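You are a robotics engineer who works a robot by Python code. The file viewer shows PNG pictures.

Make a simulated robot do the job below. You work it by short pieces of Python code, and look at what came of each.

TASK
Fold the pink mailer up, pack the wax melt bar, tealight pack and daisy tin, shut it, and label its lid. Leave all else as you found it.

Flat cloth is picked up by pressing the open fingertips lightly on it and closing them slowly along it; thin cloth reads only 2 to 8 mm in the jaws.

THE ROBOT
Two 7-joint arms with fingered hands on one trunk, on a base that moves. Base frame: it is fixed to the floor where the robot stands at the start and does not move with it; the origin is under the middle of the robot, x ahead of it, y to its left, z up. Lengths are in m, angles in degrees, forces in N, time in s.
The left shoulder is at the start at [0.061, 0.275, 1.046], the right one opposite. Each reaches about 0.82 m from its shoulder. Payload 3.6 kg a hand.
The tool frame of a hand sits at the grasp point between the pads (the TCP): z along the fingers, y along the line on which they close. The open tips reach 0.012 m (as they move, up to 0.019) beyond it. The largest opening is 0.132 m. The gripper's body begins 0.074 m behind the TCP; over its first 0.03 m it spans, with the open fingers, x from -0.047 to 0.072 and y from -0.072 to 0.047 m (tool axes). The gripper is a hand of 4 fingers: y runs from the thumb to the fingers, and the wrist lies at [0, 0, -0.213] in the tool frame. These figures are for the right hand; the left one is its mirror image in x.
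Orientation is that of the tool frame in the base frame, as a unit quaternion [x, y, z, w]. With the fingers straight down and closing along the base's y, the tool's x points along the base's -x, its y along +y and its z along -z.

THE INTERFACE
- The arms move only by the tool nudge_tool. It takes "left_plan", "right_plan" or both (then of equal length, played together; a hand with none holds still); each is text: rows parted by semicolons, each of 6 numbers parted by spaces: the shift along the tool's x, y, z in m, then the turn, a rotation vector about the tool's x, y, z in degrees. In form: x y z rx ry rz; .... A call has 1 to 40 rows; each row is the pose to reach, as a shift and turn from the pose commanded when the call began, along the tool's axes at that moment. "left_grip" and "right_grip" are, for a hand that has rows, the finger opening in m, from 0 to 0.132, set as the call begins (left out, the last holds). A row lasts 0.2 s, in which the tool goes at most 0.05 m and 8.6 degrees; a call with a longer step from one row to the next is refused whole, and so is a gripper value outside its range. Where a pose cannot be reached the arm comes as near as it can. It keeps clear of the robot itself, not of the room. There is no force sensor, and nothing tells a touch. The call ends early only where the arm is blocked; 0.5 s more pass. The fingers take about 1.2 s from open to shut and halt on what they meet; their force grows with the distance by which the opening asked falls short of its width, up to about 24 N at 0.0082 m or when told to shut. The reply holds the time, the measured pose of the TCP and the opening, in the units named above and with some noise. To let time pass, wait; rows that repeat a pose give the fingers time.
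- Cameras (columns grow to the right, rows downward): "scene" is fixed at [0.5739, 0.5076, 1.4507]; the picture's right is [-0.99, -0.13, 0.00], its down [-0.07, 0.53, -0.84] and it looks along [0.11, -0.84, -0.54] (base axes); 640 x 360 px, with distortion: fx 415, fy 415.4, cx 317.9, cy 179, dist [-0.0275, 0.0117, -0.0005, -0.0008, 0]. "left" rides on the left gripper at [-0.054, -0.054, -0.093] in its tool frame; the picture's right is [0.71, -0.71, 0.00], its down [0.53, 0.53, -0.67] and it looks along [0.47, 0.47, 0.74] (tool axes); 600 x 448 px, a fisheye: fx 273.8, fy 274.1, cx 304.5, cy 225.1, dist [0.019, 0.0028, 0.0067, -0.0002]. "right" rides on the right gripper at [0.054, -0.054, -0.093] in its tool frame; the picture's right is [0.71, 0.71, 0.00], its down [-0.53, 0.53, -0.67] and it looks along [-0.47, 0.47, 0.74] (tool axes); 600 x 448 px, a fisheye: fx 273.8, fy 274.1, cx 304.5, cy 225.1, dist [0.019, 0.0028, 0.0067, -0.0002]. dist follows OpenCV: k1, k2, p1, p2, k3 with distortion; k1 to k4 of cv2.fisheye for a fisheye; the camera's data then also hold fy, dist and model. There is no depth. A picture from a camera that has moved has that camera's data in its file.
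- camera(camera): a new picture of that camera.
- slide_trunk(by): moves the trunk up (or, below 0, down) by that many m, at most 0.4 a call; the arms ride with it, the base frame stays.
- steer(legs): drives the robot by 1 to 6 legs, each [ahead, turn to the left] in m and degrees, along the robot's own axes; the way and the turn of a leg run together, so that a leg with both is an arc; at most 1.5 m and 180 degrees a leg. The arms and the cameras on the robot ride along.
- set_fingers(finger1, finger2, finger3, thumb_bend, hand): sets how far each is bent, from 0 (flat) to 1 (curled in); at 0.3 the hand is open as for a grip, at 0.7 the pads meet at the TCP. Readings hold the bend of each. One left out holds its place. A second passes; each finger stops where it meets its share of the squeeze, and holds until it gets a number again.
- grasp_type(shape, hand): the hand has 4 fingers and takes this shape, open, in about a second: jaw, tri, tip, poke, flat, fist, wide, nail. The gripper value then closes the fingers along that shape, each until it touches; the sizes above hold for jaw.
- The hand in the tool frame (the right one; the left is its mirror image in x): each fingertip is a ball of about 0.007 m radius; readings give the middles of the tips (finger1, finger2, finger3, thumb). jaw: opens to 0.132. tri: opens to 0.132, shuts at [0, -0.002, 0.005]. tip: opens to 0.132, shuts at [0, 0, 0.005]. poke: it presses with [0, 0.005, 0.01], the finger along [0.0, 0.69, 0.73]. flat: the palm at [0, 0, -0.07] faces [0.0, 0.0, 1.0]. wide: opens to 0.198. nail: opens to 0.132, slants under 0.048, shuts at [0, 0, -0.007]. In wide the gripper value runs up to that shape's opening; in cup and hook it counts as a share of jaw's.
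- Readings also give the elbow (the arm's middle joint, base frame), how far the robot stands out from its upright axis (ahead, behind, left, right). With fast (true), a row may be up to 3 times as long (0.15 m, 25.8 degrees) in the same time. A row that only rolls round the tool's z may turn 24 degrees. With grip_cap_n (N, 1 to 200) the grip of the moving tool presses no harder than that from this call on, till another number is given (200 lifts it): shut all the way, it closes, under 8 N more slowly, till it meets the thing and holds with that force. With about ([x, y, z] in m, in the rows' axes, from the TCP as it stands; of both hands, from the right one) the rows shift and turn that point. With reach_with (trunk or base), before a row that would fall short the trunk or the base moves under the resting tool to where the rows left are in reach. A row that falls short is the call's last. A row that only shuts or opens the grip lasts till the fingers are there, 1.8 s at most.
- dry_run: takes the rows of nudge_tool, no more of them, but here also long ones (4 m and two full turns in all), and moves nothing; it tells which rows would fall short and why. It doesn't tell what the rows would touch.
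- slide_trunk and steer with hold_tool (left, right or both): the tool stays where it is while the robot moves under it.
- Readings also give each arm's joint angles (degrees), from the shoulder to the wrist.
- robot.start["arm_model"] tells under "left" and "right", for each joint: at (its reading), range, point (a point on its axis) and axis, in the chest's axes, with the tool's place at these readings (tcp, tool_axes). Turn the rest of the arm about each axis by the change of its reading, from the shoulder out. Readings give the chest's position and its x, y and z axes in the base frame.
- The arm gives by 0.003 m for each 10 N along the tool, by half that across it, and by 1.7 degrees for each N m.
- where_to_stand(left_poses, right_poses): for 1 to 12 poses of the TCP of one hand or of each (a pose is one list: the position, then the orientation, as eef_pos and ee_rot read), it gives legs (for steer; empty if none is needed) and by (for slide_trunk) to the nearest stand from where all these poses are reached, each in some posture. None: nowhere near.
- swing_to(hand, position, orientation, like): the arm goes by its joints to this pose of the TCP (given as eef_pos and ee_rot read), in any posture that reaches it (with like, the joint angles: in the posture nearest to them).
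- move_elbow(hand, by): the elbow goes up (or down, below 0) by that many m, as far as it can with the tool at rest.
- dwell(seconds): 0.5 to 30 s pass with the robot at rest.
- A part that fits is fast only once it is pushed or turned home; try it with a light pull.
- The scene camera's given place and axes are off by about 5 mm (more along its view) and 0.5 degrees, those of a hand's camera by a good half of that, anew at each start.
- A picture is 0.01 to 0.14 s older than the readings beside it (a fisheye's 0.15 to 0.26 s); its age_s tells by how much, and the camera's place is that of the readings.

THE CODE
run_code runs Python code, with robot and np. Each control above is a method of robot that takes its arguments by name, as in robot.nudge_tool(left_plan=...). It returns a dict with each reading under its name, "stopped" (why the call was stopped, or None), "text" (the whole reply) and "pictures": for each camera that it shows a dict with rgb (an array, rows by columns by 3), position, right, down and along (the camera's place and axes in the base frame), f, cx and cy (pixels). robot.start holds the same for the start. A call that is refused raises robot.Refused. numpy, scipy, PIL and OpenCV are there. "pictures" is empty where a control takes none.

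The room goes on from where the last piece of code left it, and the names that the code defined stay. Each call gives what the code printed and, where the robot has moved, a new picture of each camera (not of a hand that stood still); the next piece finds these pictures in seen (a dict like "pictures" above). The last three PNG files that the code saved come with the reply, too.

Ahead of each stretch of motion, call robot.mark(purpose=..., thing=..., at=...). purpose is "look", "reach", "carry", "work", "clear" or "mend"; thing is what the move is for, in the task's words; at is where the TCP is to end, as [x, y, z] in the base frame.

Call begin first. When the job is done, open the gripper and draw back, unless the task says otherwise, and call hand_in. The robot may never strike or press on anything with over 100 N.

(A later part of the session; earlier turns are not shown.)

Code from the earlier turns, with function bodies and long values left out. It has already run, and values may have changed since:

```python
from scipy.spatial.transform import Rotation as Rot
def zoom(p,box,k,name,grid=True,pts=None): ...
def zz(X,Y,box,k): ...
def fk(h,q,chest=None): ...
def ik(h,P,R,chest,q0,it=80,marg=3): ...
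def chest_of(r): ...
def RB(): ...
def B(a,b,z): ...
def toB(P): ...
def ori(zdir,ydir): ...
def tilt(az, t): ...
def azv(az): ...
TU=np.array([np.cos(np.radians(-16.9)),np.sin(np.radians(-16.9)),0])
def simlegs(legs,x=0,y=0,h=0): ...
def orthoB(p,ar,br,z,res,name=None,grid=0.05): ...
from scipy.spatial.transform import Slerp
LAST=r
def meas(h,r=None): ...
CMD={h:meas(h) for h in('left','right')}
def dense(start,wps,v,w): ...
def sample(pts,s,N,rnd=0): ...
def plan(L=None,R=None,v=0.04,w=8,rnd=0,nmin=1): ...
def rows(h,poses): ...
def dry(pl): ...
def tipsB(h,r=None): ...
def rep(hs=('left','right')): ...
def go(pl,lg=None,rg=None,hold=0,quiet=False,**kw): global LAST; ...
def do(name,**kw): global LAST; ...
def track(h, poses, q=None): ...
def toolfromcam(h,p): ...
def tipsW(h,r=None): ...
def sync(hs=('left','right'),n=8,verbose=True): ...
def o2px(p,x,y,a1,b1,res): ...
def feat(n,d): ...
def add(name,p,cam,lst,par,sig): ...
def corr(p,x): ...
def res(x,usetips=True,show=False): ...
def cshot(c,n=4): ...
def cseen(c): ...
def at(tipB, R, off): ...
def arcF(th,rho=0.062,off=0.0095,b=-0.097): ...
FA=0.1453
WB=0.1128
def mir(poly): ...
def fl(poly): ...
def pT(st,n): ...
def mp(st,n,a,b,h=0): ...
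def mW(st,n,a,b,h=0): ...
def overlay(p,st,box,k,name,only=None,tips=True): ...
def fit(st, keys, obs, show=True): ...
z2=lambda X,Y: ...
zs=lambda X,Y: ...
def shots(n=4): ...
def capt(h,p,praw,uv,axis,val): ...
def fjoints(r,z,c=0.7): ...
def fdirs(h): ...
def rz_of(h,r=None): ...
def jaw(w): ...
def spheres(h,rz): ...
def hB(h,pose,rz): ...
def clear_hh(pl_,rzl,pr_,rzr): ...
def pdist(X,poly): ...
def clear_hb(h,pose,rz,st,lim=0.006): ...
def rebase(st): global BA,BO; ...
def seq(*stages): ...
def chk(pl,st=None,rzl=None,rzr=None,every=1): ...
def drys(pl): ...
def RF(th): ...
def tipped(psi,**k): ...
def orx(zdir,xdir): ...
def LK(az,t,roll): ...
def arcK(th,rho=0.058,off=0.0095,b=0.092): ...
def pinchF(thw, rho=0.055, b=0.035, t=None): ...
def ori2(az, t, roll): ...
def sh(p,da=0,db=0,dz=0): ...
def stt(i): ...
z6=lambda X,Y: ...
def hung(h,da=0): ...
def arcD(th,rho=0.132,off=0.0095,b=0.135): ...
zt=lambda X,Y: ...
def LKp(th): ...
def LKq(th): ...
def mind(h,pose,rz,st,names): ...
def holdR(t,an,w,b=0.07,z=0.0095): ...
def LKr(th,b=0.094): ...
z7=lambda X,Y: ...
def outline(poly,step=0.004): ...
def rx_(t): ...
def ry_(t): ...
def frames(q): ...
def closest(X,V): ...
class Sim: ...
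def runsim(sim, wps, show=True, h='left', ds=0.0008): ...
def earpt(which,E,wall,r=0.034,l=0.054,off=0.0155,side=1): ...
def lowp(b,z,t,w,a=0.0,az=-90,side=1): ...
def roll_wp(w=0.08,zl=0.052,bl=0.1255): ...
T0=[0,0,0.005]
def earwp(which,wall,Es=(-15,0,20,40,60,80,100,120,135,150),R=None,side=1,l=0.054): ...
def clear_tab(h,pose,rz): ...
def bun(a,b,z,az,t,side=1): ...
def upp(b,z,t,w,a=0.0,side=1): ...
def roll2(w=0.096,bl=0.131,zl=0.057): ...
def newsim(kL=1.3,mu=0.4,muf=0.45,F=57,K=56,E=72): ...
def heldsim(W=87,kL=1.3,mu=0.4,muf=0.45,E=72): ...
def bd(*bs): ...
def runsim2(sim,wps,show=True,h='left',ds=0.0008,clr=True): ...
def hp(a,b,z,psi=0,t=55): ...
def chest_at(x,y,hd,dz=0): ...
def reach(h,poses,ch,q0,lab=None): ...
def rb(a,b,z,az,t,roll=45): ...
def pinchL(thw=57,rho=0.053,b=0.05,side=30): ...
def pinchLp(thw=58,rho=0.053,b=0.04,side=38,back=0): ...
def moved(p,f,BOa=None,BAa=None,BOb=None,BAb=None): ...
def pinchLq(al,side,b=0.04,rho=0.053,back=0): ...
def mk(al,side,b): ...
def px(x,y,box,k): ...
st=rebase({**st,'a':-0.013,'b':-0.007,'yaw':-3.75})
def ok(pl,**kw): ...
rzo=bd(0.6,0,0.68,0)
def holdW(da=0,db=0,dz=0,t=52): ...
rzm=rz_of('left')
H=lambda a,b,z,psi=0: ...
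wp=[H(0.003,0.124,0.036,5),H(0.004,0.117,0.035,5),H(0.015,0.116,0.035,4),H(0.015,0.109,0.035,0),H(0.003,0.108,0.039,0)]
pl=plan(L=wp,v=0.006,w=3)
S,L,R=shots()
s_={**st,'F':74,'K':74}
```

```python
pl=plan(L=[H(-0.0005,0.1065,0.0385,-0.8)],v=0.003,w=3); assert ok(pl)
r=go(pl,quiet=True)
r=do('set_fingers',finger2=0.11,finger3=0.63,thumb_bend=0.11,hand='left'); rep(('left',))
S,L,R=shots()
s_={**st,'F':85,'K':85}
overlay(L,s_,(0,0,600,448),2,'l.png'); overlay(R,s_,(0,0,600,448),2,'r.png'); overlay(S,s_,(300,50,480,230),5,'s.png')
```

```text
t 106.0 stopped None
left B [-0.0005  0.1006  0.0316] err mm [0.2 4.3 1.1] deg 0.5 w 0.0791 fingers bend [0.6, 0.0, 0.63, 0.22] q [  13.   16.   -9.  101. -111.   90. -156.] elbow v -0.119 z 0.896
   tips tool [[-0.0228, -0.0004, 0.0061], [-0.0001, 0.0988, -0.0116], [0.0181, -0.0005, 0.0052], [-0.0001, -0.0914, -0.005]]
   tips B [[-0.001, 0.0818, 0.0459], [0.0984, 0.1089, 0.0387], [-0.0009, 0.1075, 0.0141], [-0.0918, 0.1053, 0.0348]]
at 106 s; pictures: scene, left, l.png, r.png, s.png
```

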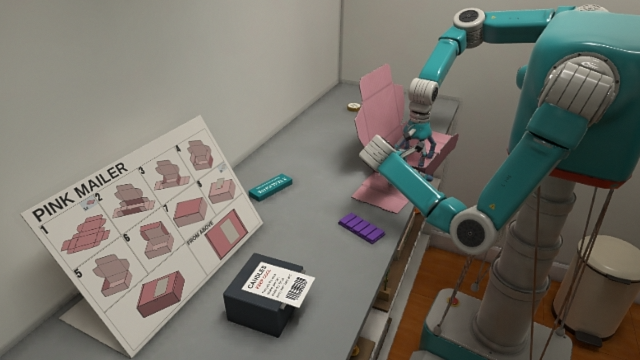

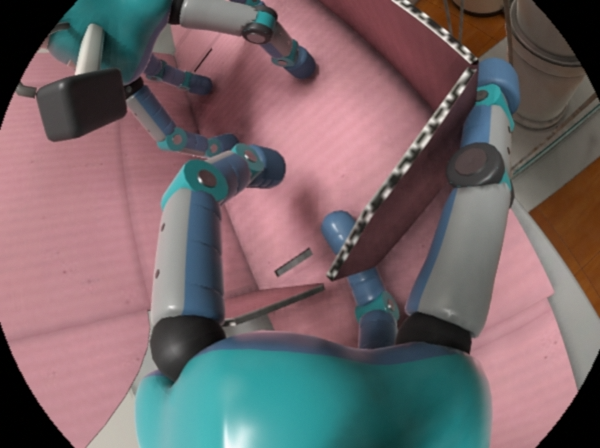

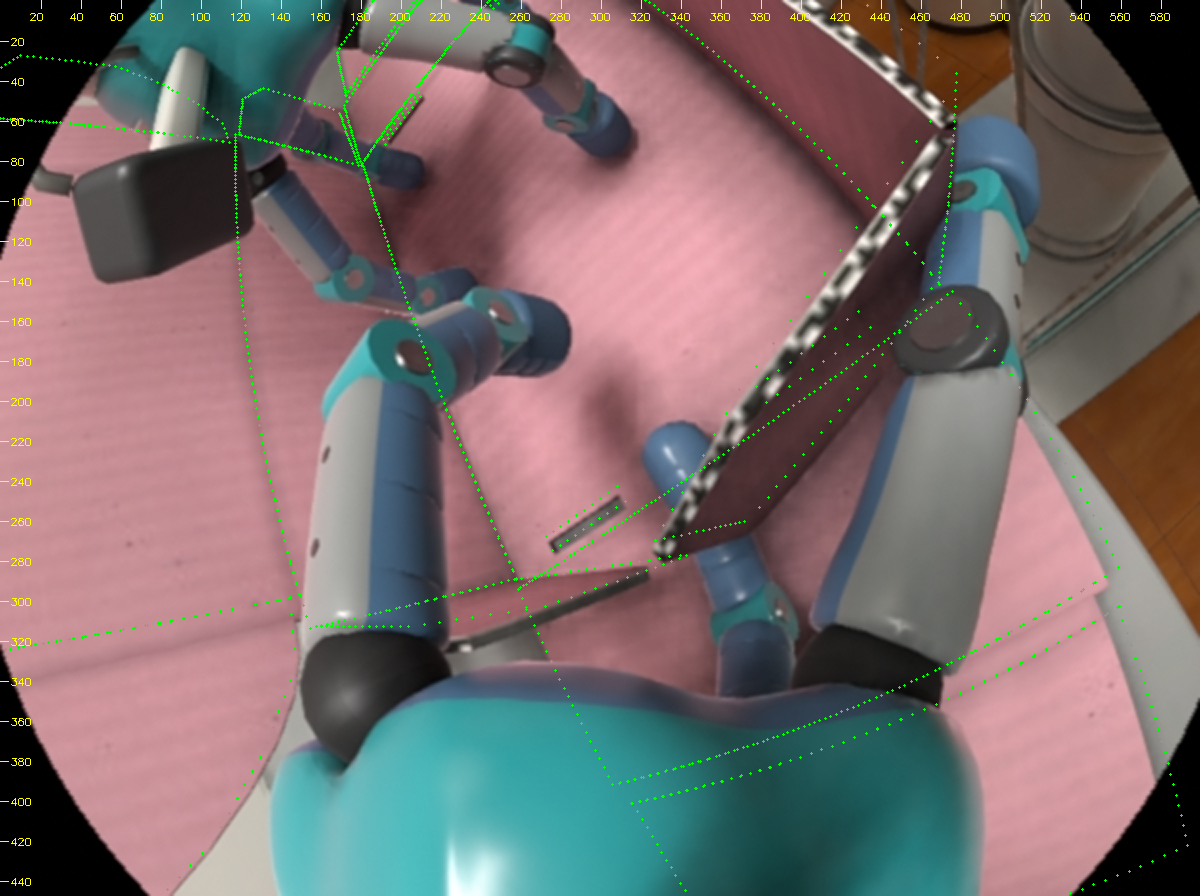

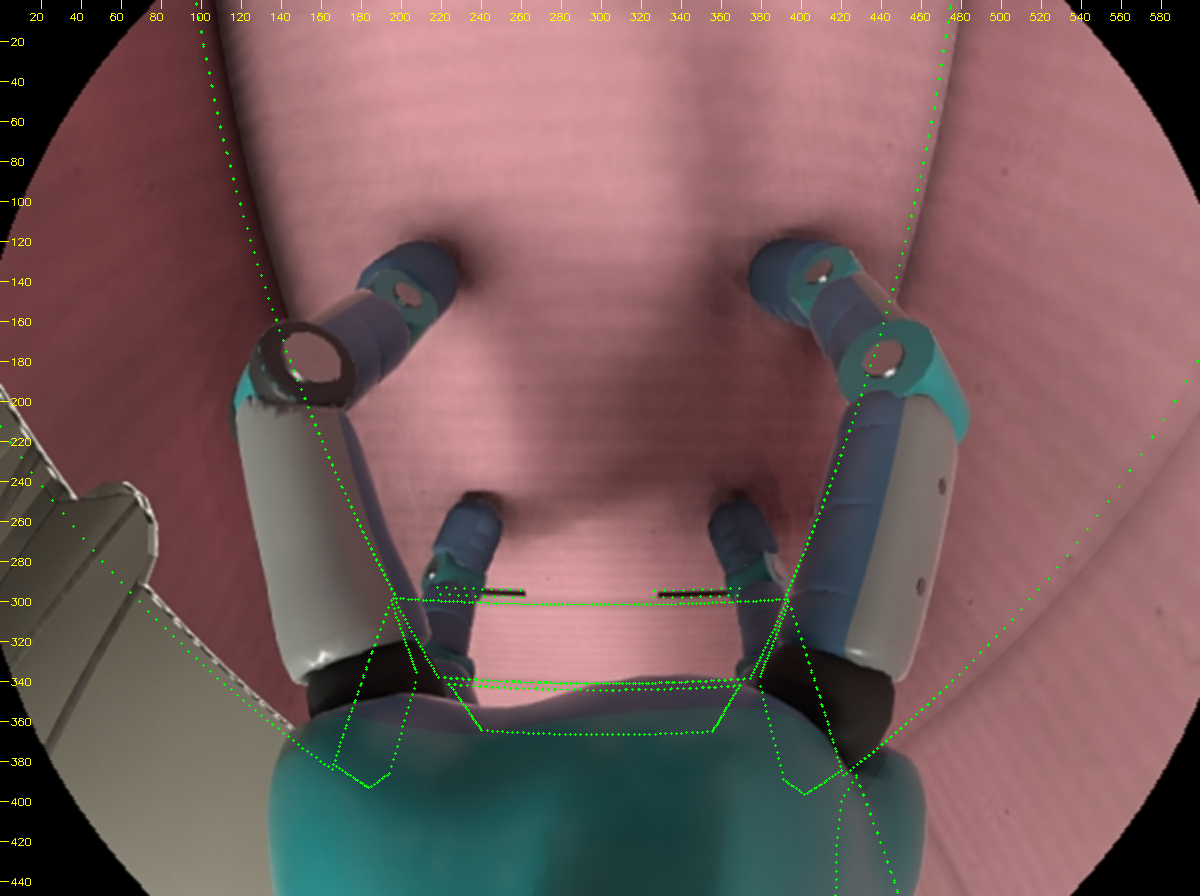

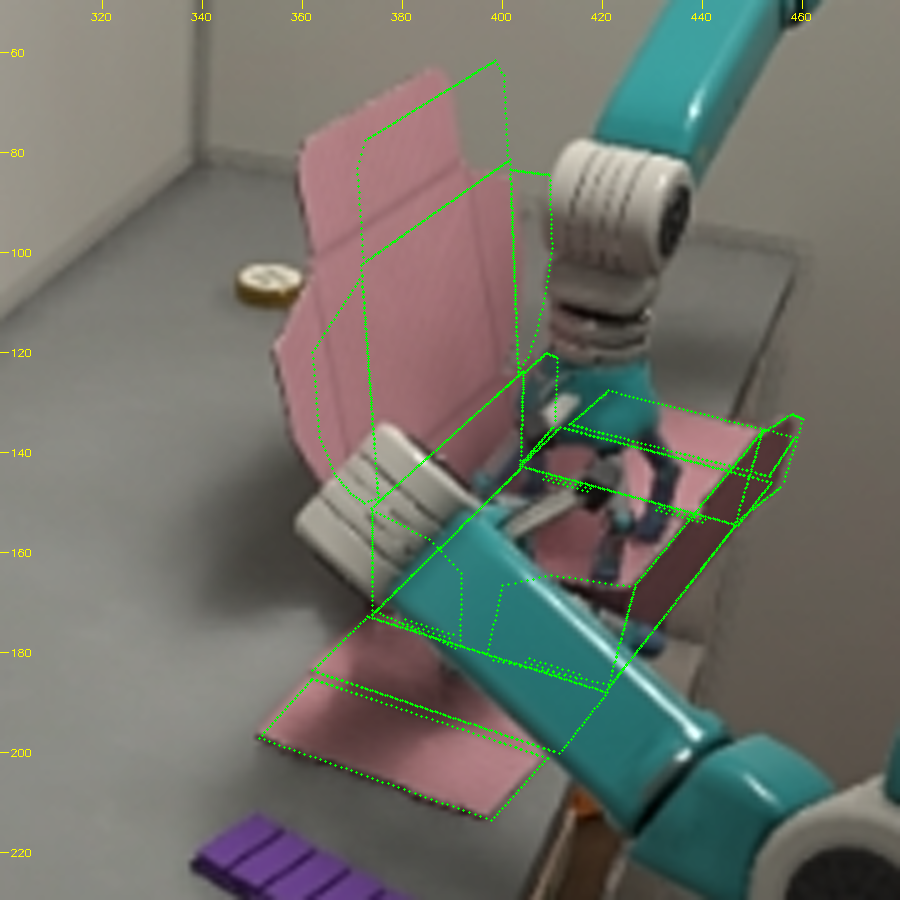

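```python
pl={'left':[H(-0.0005,0.1105,0.036,-0.8),H(-0.0005,0.111,0.032,-0.8)]}; assert ok(pl)
r=go(pl,grip_cap_n=200)
r=do('set_fingers',finger2=0.12,hand='left'); rep(('left',))
S,L,R=shots()
s_={**st,'F':85,'K':85}
overlay(L,s_,(0,0,600,448),2,'l.png'); overlay(S,s_,(300,50,480,230),5,'s.png')
```

```text
t 107.0 stopped None
left B [0.002  0.1021 0.0258] err mm [2.7 1.4 1.8] deg 0.7 w 0.0827 fingers bend [0.6, 0.05, 0.67, 0.3] q [  12.   16.  -10.  101. -112.   89. -157.] elbow v -0.117 z 0.898
   tips tool [[-0.0228, -0.0004, 0.0061], [0.0002, 0.0961, -0.0095], [0.0125, 0.0003, 0.0054], [-0.0001, -0.0934, -0.008]]
   tips B [[0.0014, 0.0834, 0.0401], [0.0981, 0.1092, 0.032], [0.0024, 0.1055, 0.0126], [-0.0914, 0.1089, 0.0302]]
t 108.5 stopped None
left B [0.0008 0.1021 0.0273] err mm [1.5 1.3 3.3] deg 0.6 w 0.0876 fingers bend [0.6, 0.07, 0.65, 0.08] q [  13.   16.  -10.  101. -112.   90. -156.] elbow v -0.114 z 0.895
   tips tool [[-0.0228, -0.0004, 0.0061], [0.0, 0.0949, -0.0078], [0.0152, 0.0, 0.0048], [0.0004, -0.0987, -0.0115]]
   tips B [[0.0003, 0.0833, 0.0416], [0.0957, 0.1078, 0.0324], [0.0009, 0.1076, 0.0124], [-0.0979, 0.1119, 0.0337]]
at 109 s; pictures: scene, left, l.png, s.png
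```

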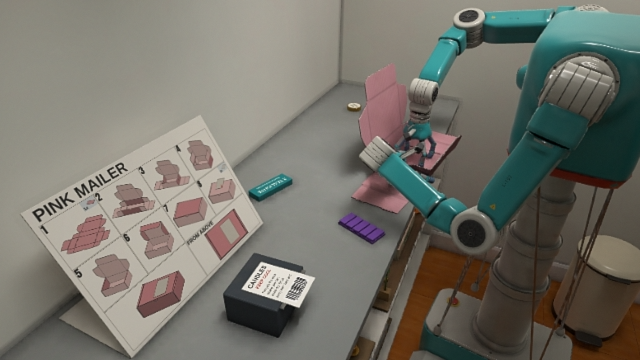

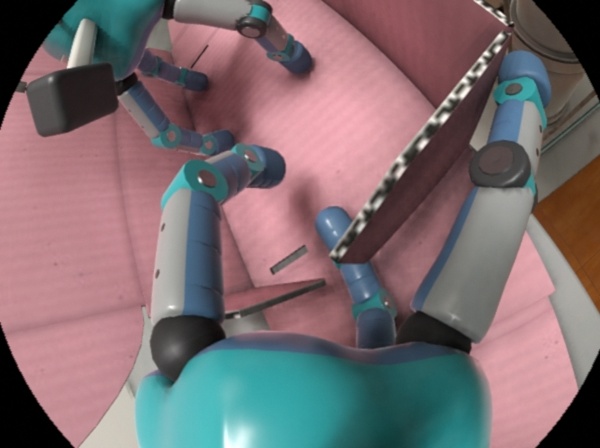

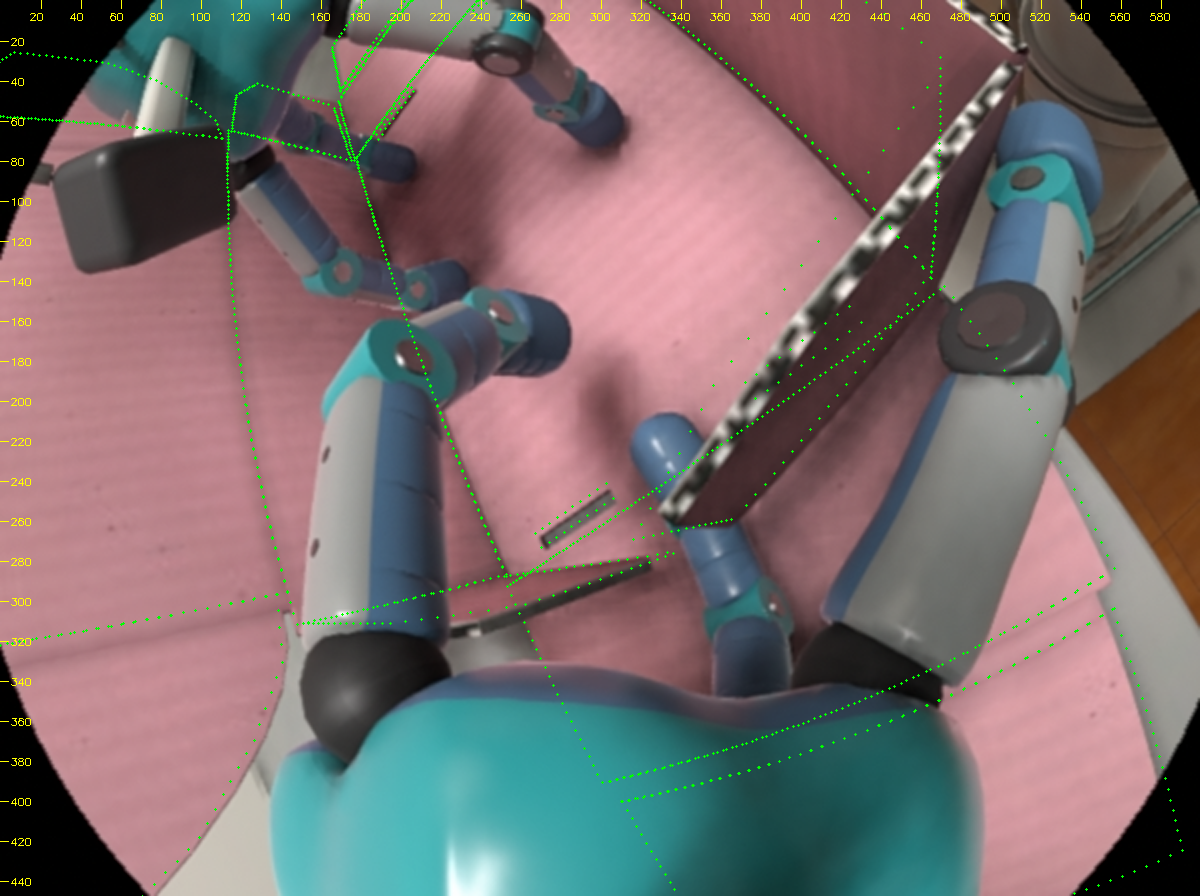

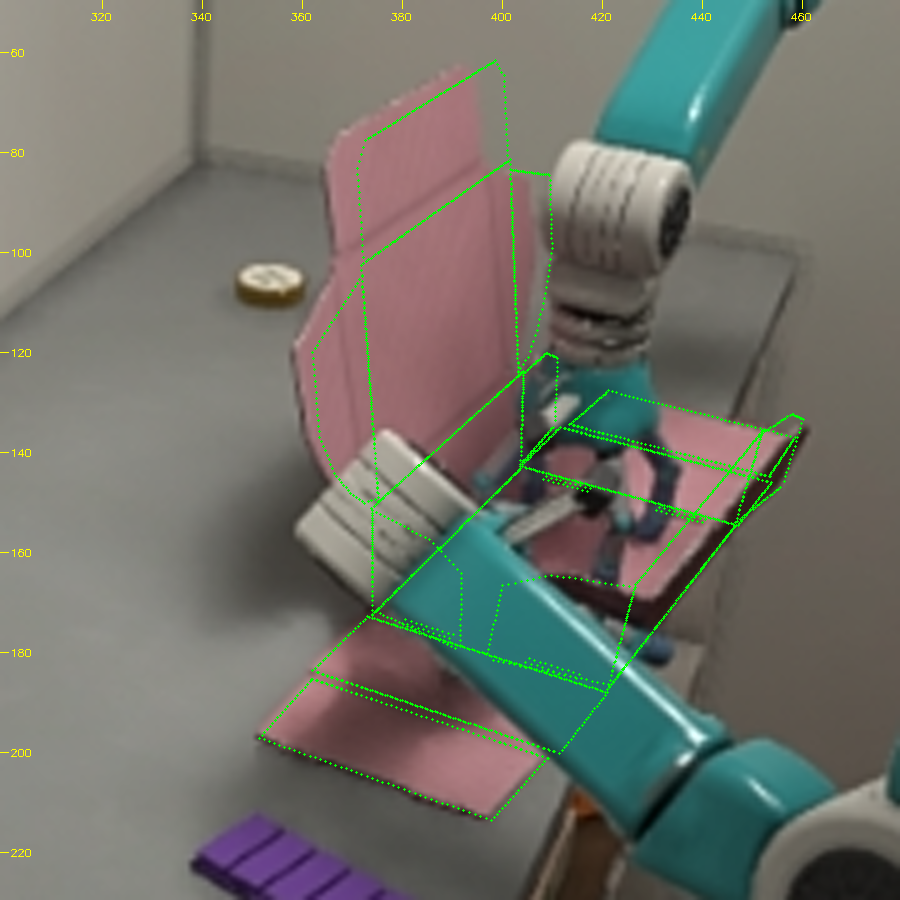

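```python
zoom(L,(200,200,440,360),5,'z.png')
obs=[(L,'F',-FA,WB,z2(1022,52)),(L,'FL',-0.1278,0.1829,z2(668,517)),(L,'FL',-0.079,0.181,z2(747,519)),(L,'KL',0.079,0.181,z2(650,565)),(L,'base',0.024,0.1094,z2(609,498)),(L,'base',0.055,0.1094,z2(544,542)),(S,'DL',0.2613,0.167,zz(293,350,(300,50),5))]
s1=fit({**st,'F':78,'K':80},['F','K','FL','KL','a','b'],obs)
overlay(L,s1,(200,0,560,360),3,'l.png')
r=robot.dry_run(left_plan='0 0 0 0 0 0'); print(r['text'])
```

```text
{'F': 78.3, 'K': 76.8, 'FL': 73.2, 'KL': 73.8, 'a': -0.0016, 'b': 0.0032} res [7.4 6.8 2.9 2.6 5.  2.9 4.8]
every row is in reach
left fingertips at the last pose, as now bent (base frame): [[0.453, -0.566, 0.84], [0.548, -0.586, 0.83], [0.464, -0.545, 0.81], [0.38, -0.5, 0.831]]
at 109 s; pictures: scene, z.png, l.png
```

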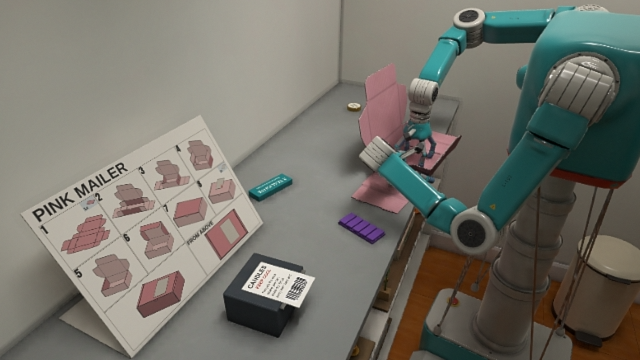

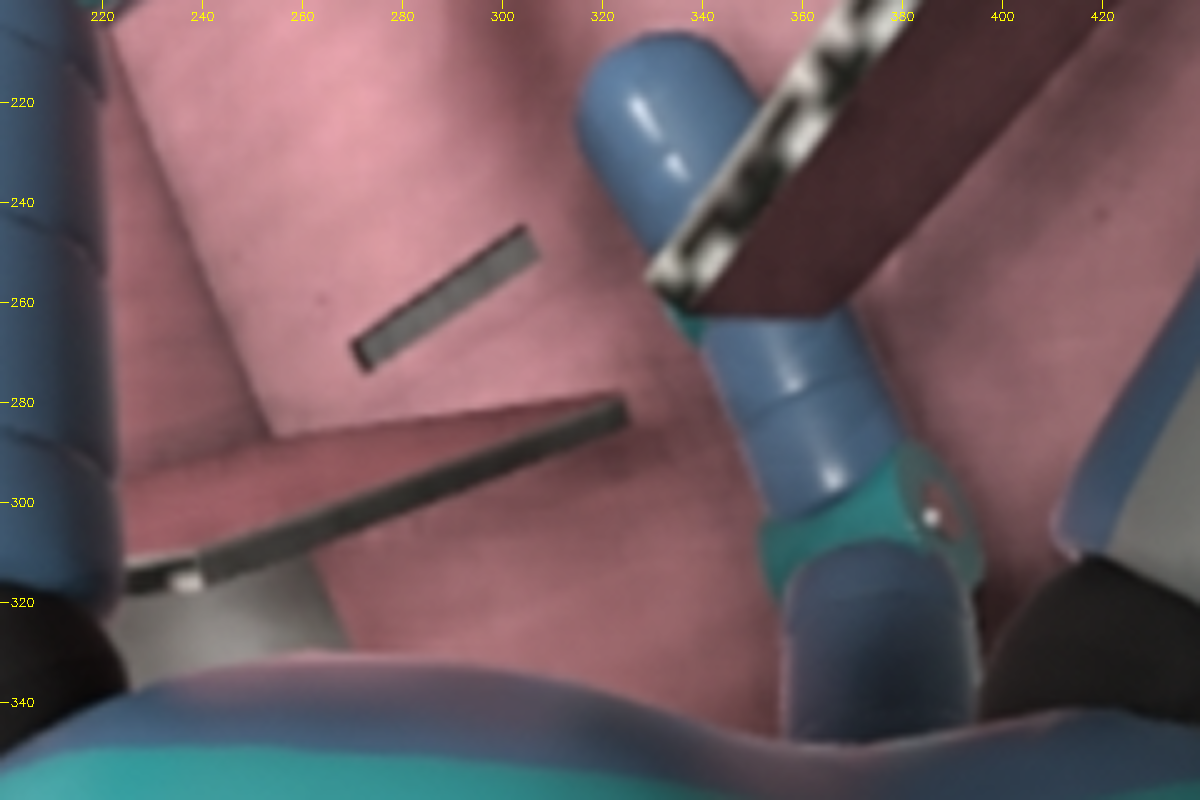

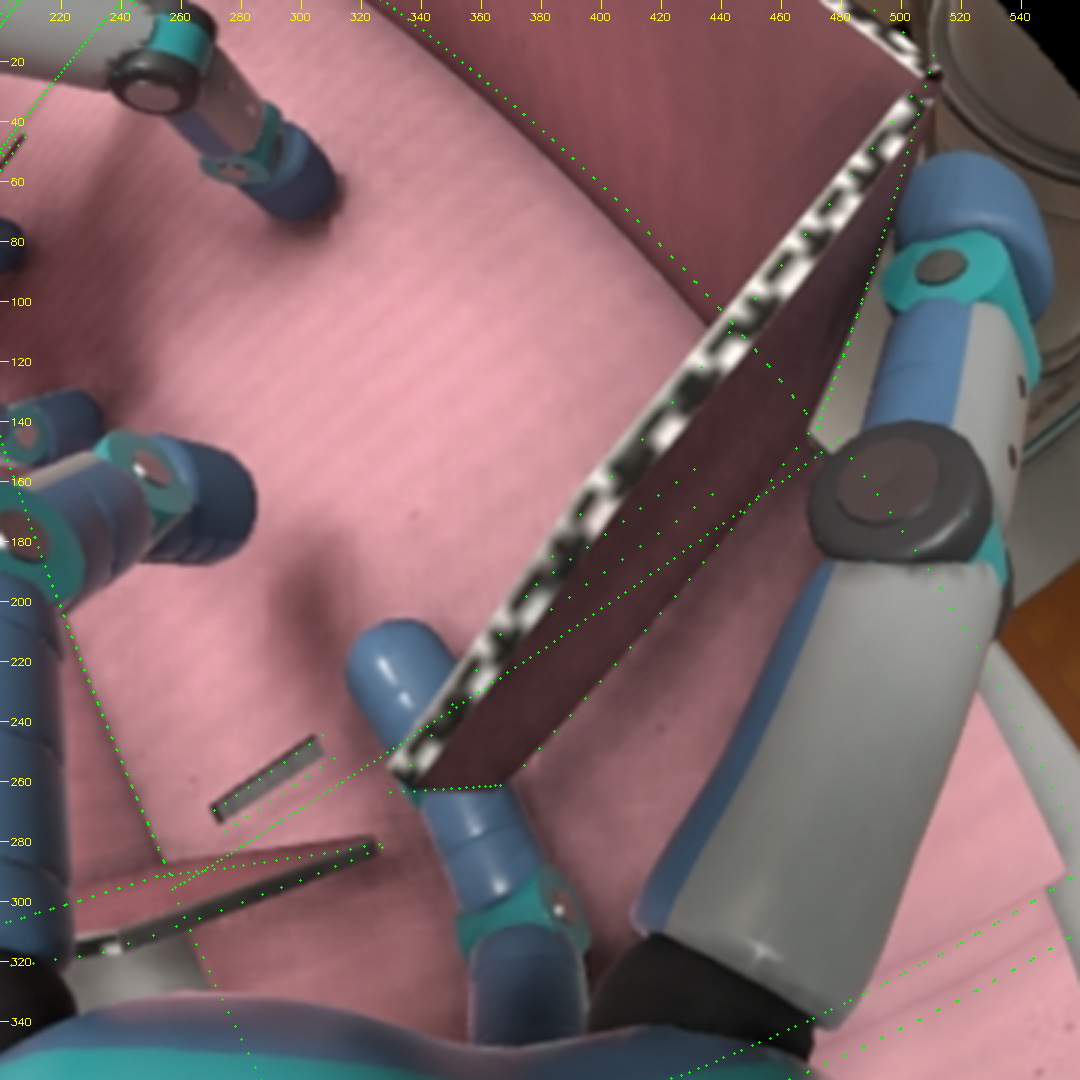

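```python
r=do('set_fingers',finger2=0.16,thumb_bend=0.18,hand='left'); rep(('left',))
S,L,R=shots()
s_={**st,'F':87,'K':87}
overlay(L,s_,(0,0,600,448),2,'l.png'); overlay(S,s_,(300,50,480,230),5,'s.png')
r=robot.dry_run(left_plan='0 0 0 0 0 0'); print(toB(np.array(r['left fingertips at the last pose, as now bent (base frame)'])).round(4))
```

```text
t 109.6 stopped None
left B [0.001  0.1014 0.0278] err mm [1.7 0.7 3.8] deg 0.8 w 0.091 fingers bend [0.6, 0.12, 0.65, 0.16] q [  12.   16.  -10.  101. -112.   89. -156.] elbow v -0.114 z 0.894
   tips tool [[-0.0228, -0.0004, 0.0061], [0.0003, 0.0912, -0.0065], [0.0161, -0.0003, 0.004], [-0.0003, -0.1024, -0.0149]]
   tips B [[0.0005, 0.0826, 0.0421], [0.0922, 0.1066, 0.032], [0.0008, 0.1081, 0.0126], [-0.1014, 0.1131, 0.0366]]
[[-0.001   0.0818  0.039 ]
 [ 0.0905  0.1037  0.028 ]
 [-0.0011  0.1073  0.009 ]
 [-0.103   0.1136  0.033 ]]
at 110 s; pictures: scene, left, l.png, s.png
```

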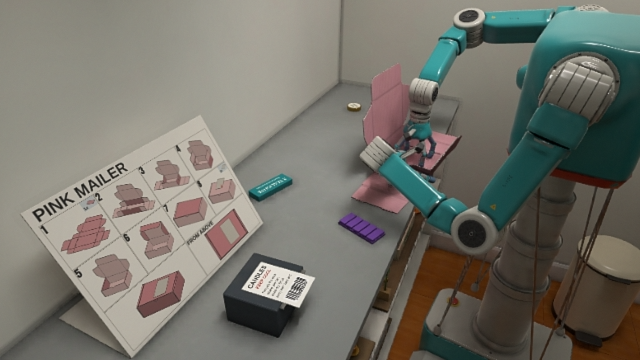

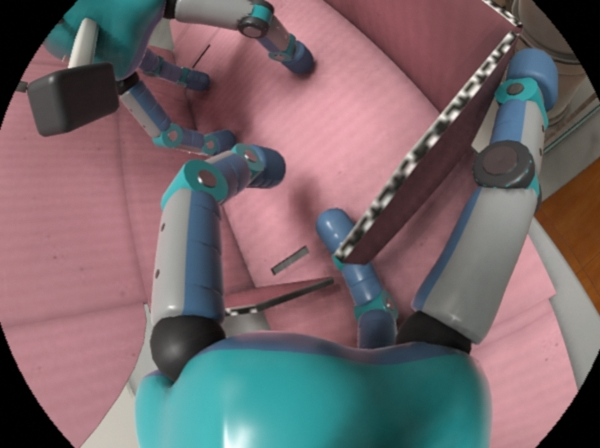

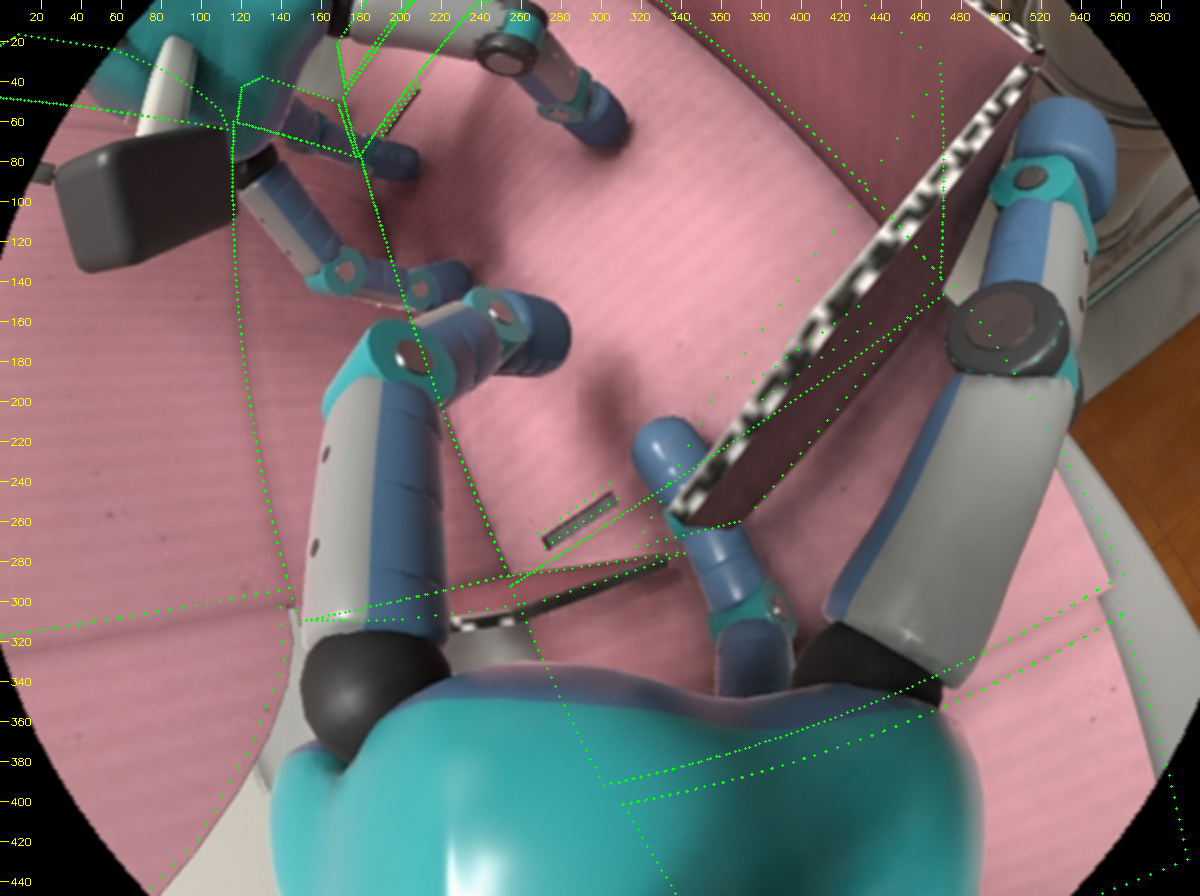

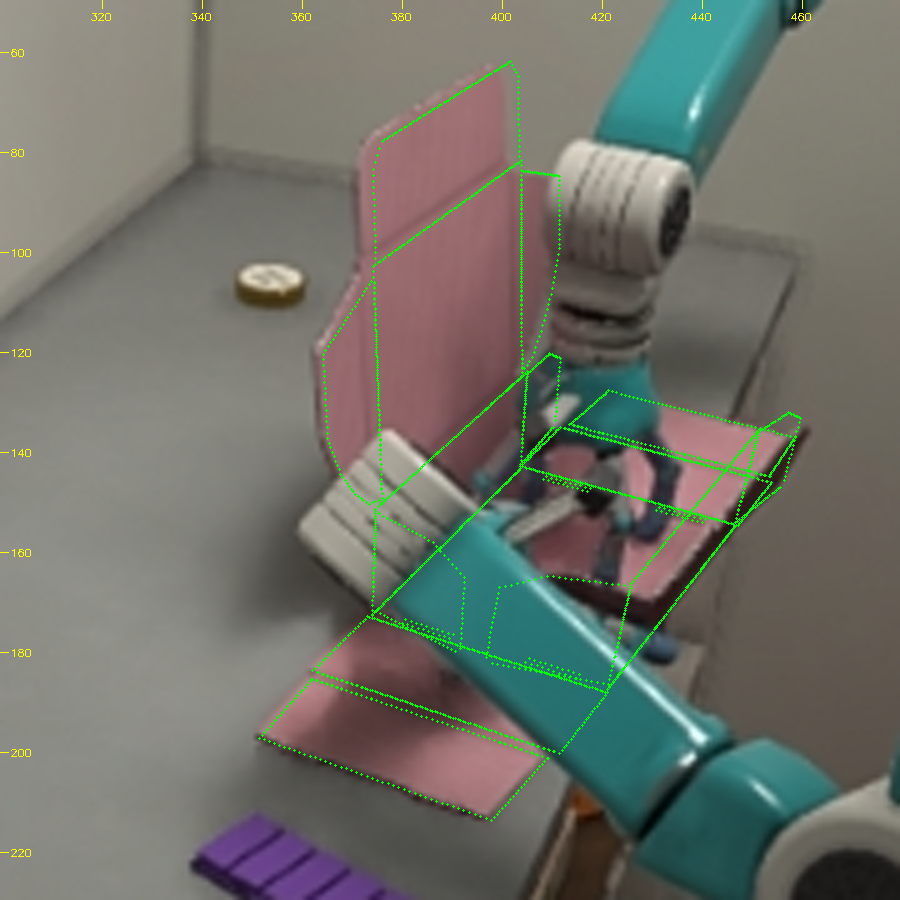

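```python
r=do('set_fingers',thumb_bend=0.245,hand='left'); rep(('left',))
S,L,R=shots()
s_={**st,'F':86,'K':85}
overlay(L,s_,(0,0,600,448),2,'l.png'); overlay(S,s_,(300,50,480,230),5,'s.png')
r=robot.dry_run(left_plan='0 0 0 0 0 0'); print(toB(np.array(r['left fingertips at the last pose, as now bent (base frame)'])).round(4))
```

```text
t 110.5 stopped None
left B [-0.0002  0.1044  0.0291] err mm [0.5 3.6 5.1] deg 0.7 w 0.0706 fingers bend [0.6, 0.13, 0.64, 0.27] q [  13.   17.   -9.  100. -110.   90. -157.] elbow v -0.113 z 0.899
   tips tool [[-0.0228, -0.0004, 0.0061], [-0.0001, 0.0899, -0.005], [0.0171, 0.0009, 0.0061], [-0.0008, -0.0822, 0.0015]]
   tips B [[-0.0011, 0.0856, 0.0434], [0.0898, 0.1062, 0.0324], [0.0009, 0.11, 0.0118], [-0.0824, 0.1046, 0.0287]]
[[-0.001   0.0818  0.039 ]
 [ 0.0896  0.1033  0.027 ]
 [-0.0007  0.1064  0.007 ]
 [-0.0826  0.1013  0.024 ]]
at 111 s; pictures: scene, left, l.png, s.png
```

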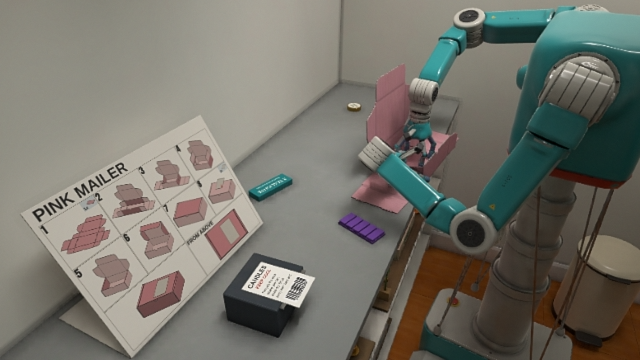

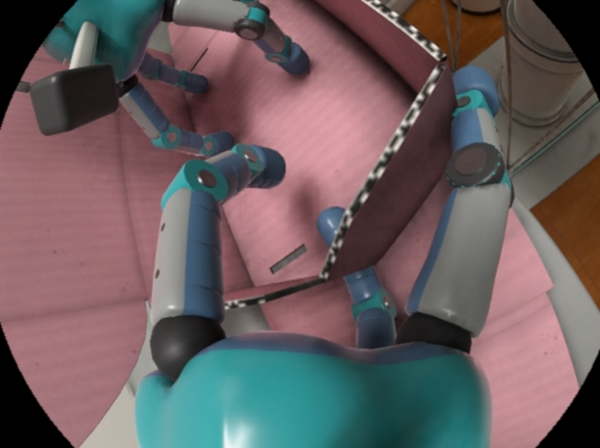

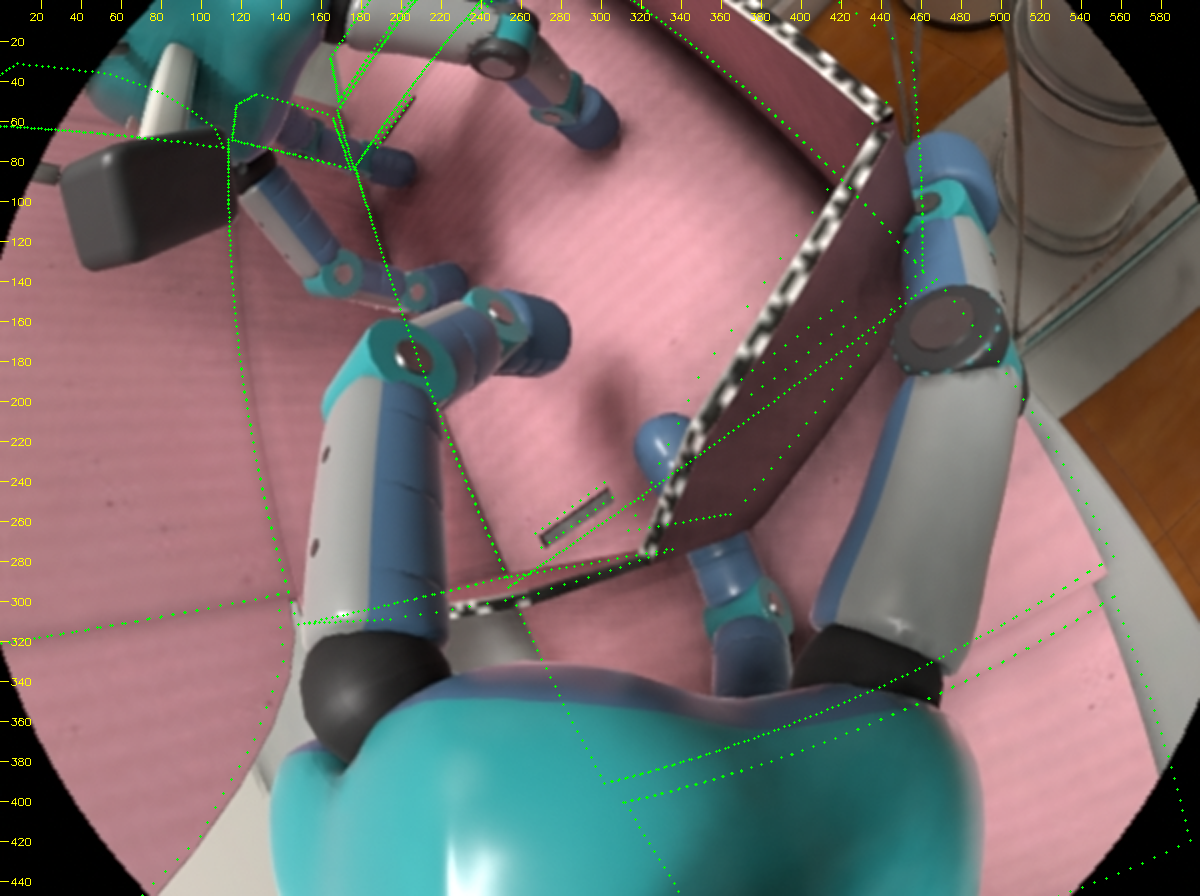

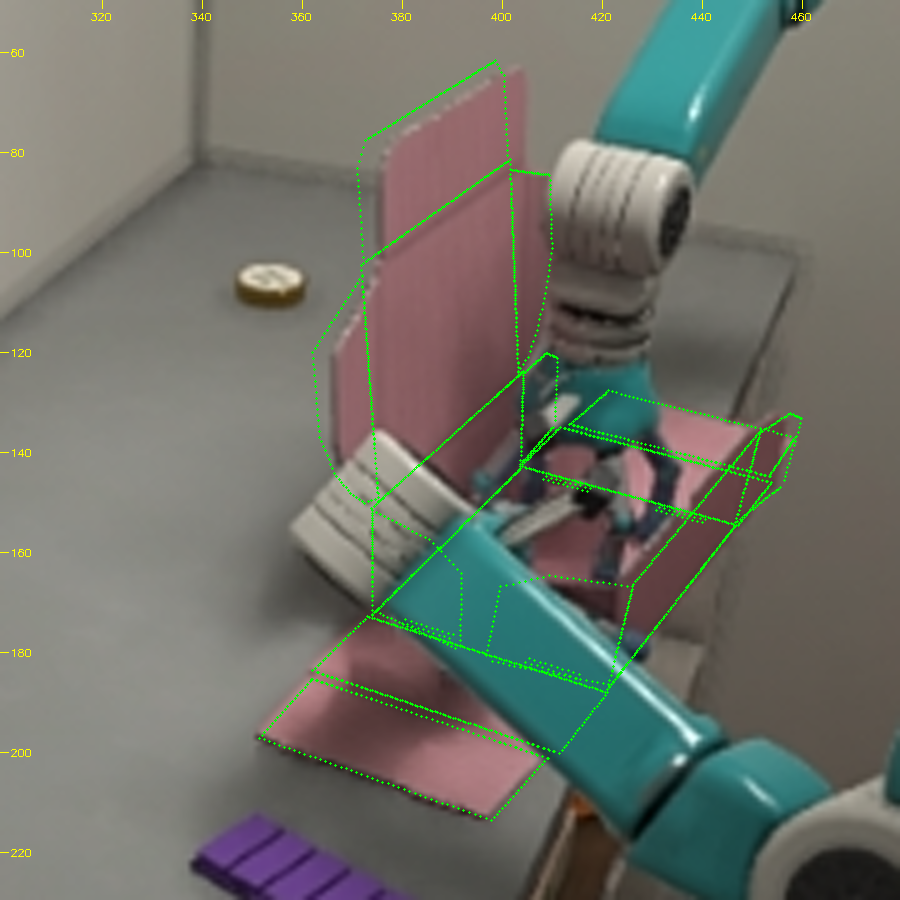

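```python
st.update(F=91,K=88,lid=-3)
RER=ori2(90,62,-45)
def earR(which,wall,Es,l=0.054,off=0.0155,r=0.04): return [at(earpt(which,E,wall,r=r,l=l,off=off,side=-1),RER,T0) for E in Es]
wKR=earR('K',88,(-12,0,20,40,60,80,100,120,135,150)); wFR=earR('F',91,(-16,0,20,40,60,80,100,120,135,150))
outKR=earR('K',88,(125,100,72),off=0.018)+[at((-0.02,-0.19,0.045),RER,T0),at((-0.07,-0.212,0.045),RER,T0),at((-0.108,-0.203,0.043),RER,T0),at((-0.112,-0.178,0.042),RER,T0)]
outFR=earR('F',91,(125,100,72),off=0.018)+[at((-0.04,-0.18,0.045),RER,T0)]
def earsim(E0=(-7,-3)):
    s=Sim([91,88,E0[0],E0[1],0,0,0],[80,75,E0[0],E0[1],0,0,0],[145,137,0,0,0,0,0],1.3,0.4,0.6); s.hold=np.radians(88); return s
W=[(p,0.002,'K%d'%i) for i,p in enumerate(wKR)]+[(p,0.002,'o%d'%i) for i,p in enumerate(outKR)]+[(p,0.002,'F%d'%i) for i,p in enumerate(wFR)]+[(p,0.002,'x') for p in outFR]
lg_=runsim2(earsim(),W,h='right')
Rv=CMD['right'][1]; Rm=Slerp([0,1],Rot.from_matrix([Rv,RER]))([0.1,0.55,0.9]).as_matrix()
app=[at((0.004,-0.04,0.035),Rv,T0),at((0.002,-0.09,0.045),Rm[0],T0),at((0.005,-0.185,0.05),Rm[1],T0),at((0.05,-0.215,0.045),Rm[2],T0),at((0.103,-0.207,0.043),RER,T0),at((0.11,-0.18,0.042),RER,T0),wKR[0]]
pl=seq(dict(R=app,v=0.03,w=8,rnd=1),dict(R=wKR[1:],v=0.012,hold=1))
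for i,p in enumerate(pl['right'][:16]): print(i,toB(p[0]).round(3),clear_hb('right',p,jaw(max(0.002,0.09-0.015*i)),st,0.008))
print(len(pl['right']),ok(pl)); o=track('right',pl['right'])
```

```text
K1 [88, 88, -7, 8, 0, 0, 0] F [-0.6  0.2  0. ] max 1.0 tab [0.266  0.0027] th>KL 0.6 w 1.2 []
K2 [88, 88, -7, 25, 0, 0, 0] F [-0.5 -0.  -0.1] max 0.7 tab [0.266  0.0027] th>KL 0.5 w 1.3 []
K3 [88, 88, -7, 40, 0, 0, 0] F [-0.6 -0.1  0. ] max 0.6 tab [0.266  0.0027] th>KL 0.6 w 1.2 []
K4 [88, 88, -7, 58, 0, 0, 0] F [-0.8 -0.4  0. ] max 1.0 tab [0.266  0.0027] th>KL 0.9 w 1.2 []
K5 [88, 88, -7, 76, 0, 0, 0] F [-0.8 -0.8  0. ] max 1.2 tab [0.266  0.0027] th>KL 1.2 w 1.2 []
K6 [88, 88, -7, 95, 0, 0, 0] F [-0.7 -1.5 -0. ] max 1.7 tab [0.266  0.0027] f1>KL 1.7 w 1.2 []
K7 [88, 88, -7, 117, 0, 0, 0] F [-0.1 -2.  -0. ] max 2.0 tab [0.266  0.0027] f1>KL 2.0 w 1.7 []
K8 [88, 88, -7, 133, 0, 0, 0] F [ 0.5 -2.3 -0. ] max 2.4 tab [0.266  0.0027] f1>KL 2.3 w 2.2 []
K9 [88, 88, -7, 152, 0, 0, 0] F [ 1.7 -2.7 -0.1] max 3.3 tab [0.266  0.0027] f1>KL 3.2 w 3.5 ['DR-palm 2']
o0 [88, 88, -7, 119, 0, 0, 0] F [ 1.2 -0.7  0. ] max 3.1 tab [0.266  0.0027] f1>KL 1.4 w 2.8 []
o1 [88, 88, -7, 93, 0, 0, 0] F [ 0.3 -0.4 -0. ] max 1.4 tab [0.266  0.0027] f1>KL 0.5 w 2.0 []
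o2 [88, 88, -7, 77, 0, 0, 0] F [-0. -0. -0.] max 0.5 tab [0.266  0.0027] w 1.8 []
o3 [88, 88, -7, 77, 0, 0, 0] F [-0. -0. -0.] max 0.0 tab [0.266  0.0027] w 1.8 []
o4 [88, 88, -7, 77, 0, 0, 0] F [-0. -0. -0.] max 0.0 tab [0.266  0.0027] w 1.8 []
o5 [88, 88, -7, 77, 0, 0, 0] F [-0. -0. -0.] max 0.0 tab [0.266  0.0027] w 1.8 []
o6 [88, 88, -7, 77, 0, 0, 0] F [-0. -0. -0.] max 0.0 tab [0.266  0.0027] w 1.8 []
F0 [88, 88, -3, 77, 0, 0, 0] F [ 0.3 -0.4 -0. ] max 0.6 tab [0.266  0.0027] f2>FL 0.5 f1>FL 0.1 w 1.6 []
F1 [88, 88, 10, 77, 0, 0, 0] F [ 0.6  0.2 -0.1] max 0.7 tab [0.266  0.0027] f1>FL 0.6 w 1.2 []
F2 [88, 88, 26, 77, 0, 0, 0] F [ 0.5 -0.  -0.1] max 0.7 tab [0.266  0.0027] f1>FL 0.5 w 1.3 []
F3 [88, 88, 41, 77, 0, 0, 0] F [ 0.6 -0.2 -0.2] max 0.6 tab [0.266  0.0027] f1>FL 0.6 w 1.1 []
F4 [88, 88, 59, 77, 0, 0, 0] F [ 0.8 -0.4 -0. ] max 0.9 tab [0.266  0.0027] f1>FL 0.9 w 1.2 []
F5 [88, 88, 77, 77, 0, 0, 0] F [ 0.8 -0.8 -0. ] max 1.1 tab [0.266  0.0027] f1>FL 1.1 w 1.2 []
F6 [88, 88, 95, 77, 0, 0, 0] F [ 0.7 -1.5 -0.1] max 1.6 tab [0.266  0.0027] th>FL 1.6 w 1.3 []
F7 [88, 88, 116, 80, 0, 0, 0] F [ 0.9 -2.1 -0.1] max 2.3 tab [0.266  0.0027] th>FL 1.9 f2>KL 0.8 w 2.0 []
F8 [88, 88, 131, 79, 0, 0, 0] F [-0.4 -2.1 -0. ] max 2.2 tab [0.266  0.0027] th>FL 2.1 w 2.1 []
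F9 [88, 88, 150, 77, 0, 0, 0] F [-1.5 -2.6  0.1] max 3.1 tab [0.266  0.0027] th>FL 3.0 w 3.3 []
x [88, 88, 118, 74, 0, 0, 0] F [ 4.8 -2.4 -0.8] max 5.5 tab [0.266  0.0027] th>FL 1.4 f2>KL 6.8 w 5.3 []
x [88, 88, 93, 77, 0, 0, 0] F [-0.3 -0.5 -0. ] max 5.3 tab [0.266  0.0027] th>FL 0.5 w 2.0 []
x [88, 88, 76, 77, 0, 0, 0] F [-0. -0. -0.] max 0.5 tab [0.266  0.0027] w 1.8 []
x [88, 88, 76, 77, 0, 0, 0] F [-0. -0. -0.] max 0.0 tab [0.266  0.0027] w 1.8 []
0 [ 0.004 -0.04   0.03 ] []
1 [ 0.003 -0.063  0.043] []
2 [ 0.002 -0.09   0.049] []
3 [ 0.003 -0.117  0.051] []
4 [ 0.004 -0.144  0.052] []
5 [ 0.006 -0.169  0.053] []
6 [ 0.013 -0.189  0.053] []
7 [ 0.026 -0.203  0.051] []
8 [ 0.044 -0.212  0.049] []
9 [ 0.066 -0.215  0.047] []
10 [ 0.09  -0.209  0.046] []
11 [ 0.103 -0.192  0.045] ['KR-thd 4']
12 [ 0.102 -0.167  0.043] ['KR-f3m -2', 'KR-thm -3']
13 [ 0.092 -0.171  0.044] ['KR-f3d -7', 'KR-thd -7']
14 [ 0.08  -0.172  0.044] ['KR-f1d -2', 'KR-f2d -2', 'KR-f3d -4', 'KR-thd -4']
15 [ 0.069 -0.173  0.045] ['KR-f1d -8', 'KR-f2d -8', 'KR-f3d 7', 'KR-thd 8']
28 True
right end q [  36.   41.  -54.   93.  -72.   43. -113.] max err 0.0 0.0 elbow v min -1.005 end -0.932
at 111 s; pictures: scene
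```

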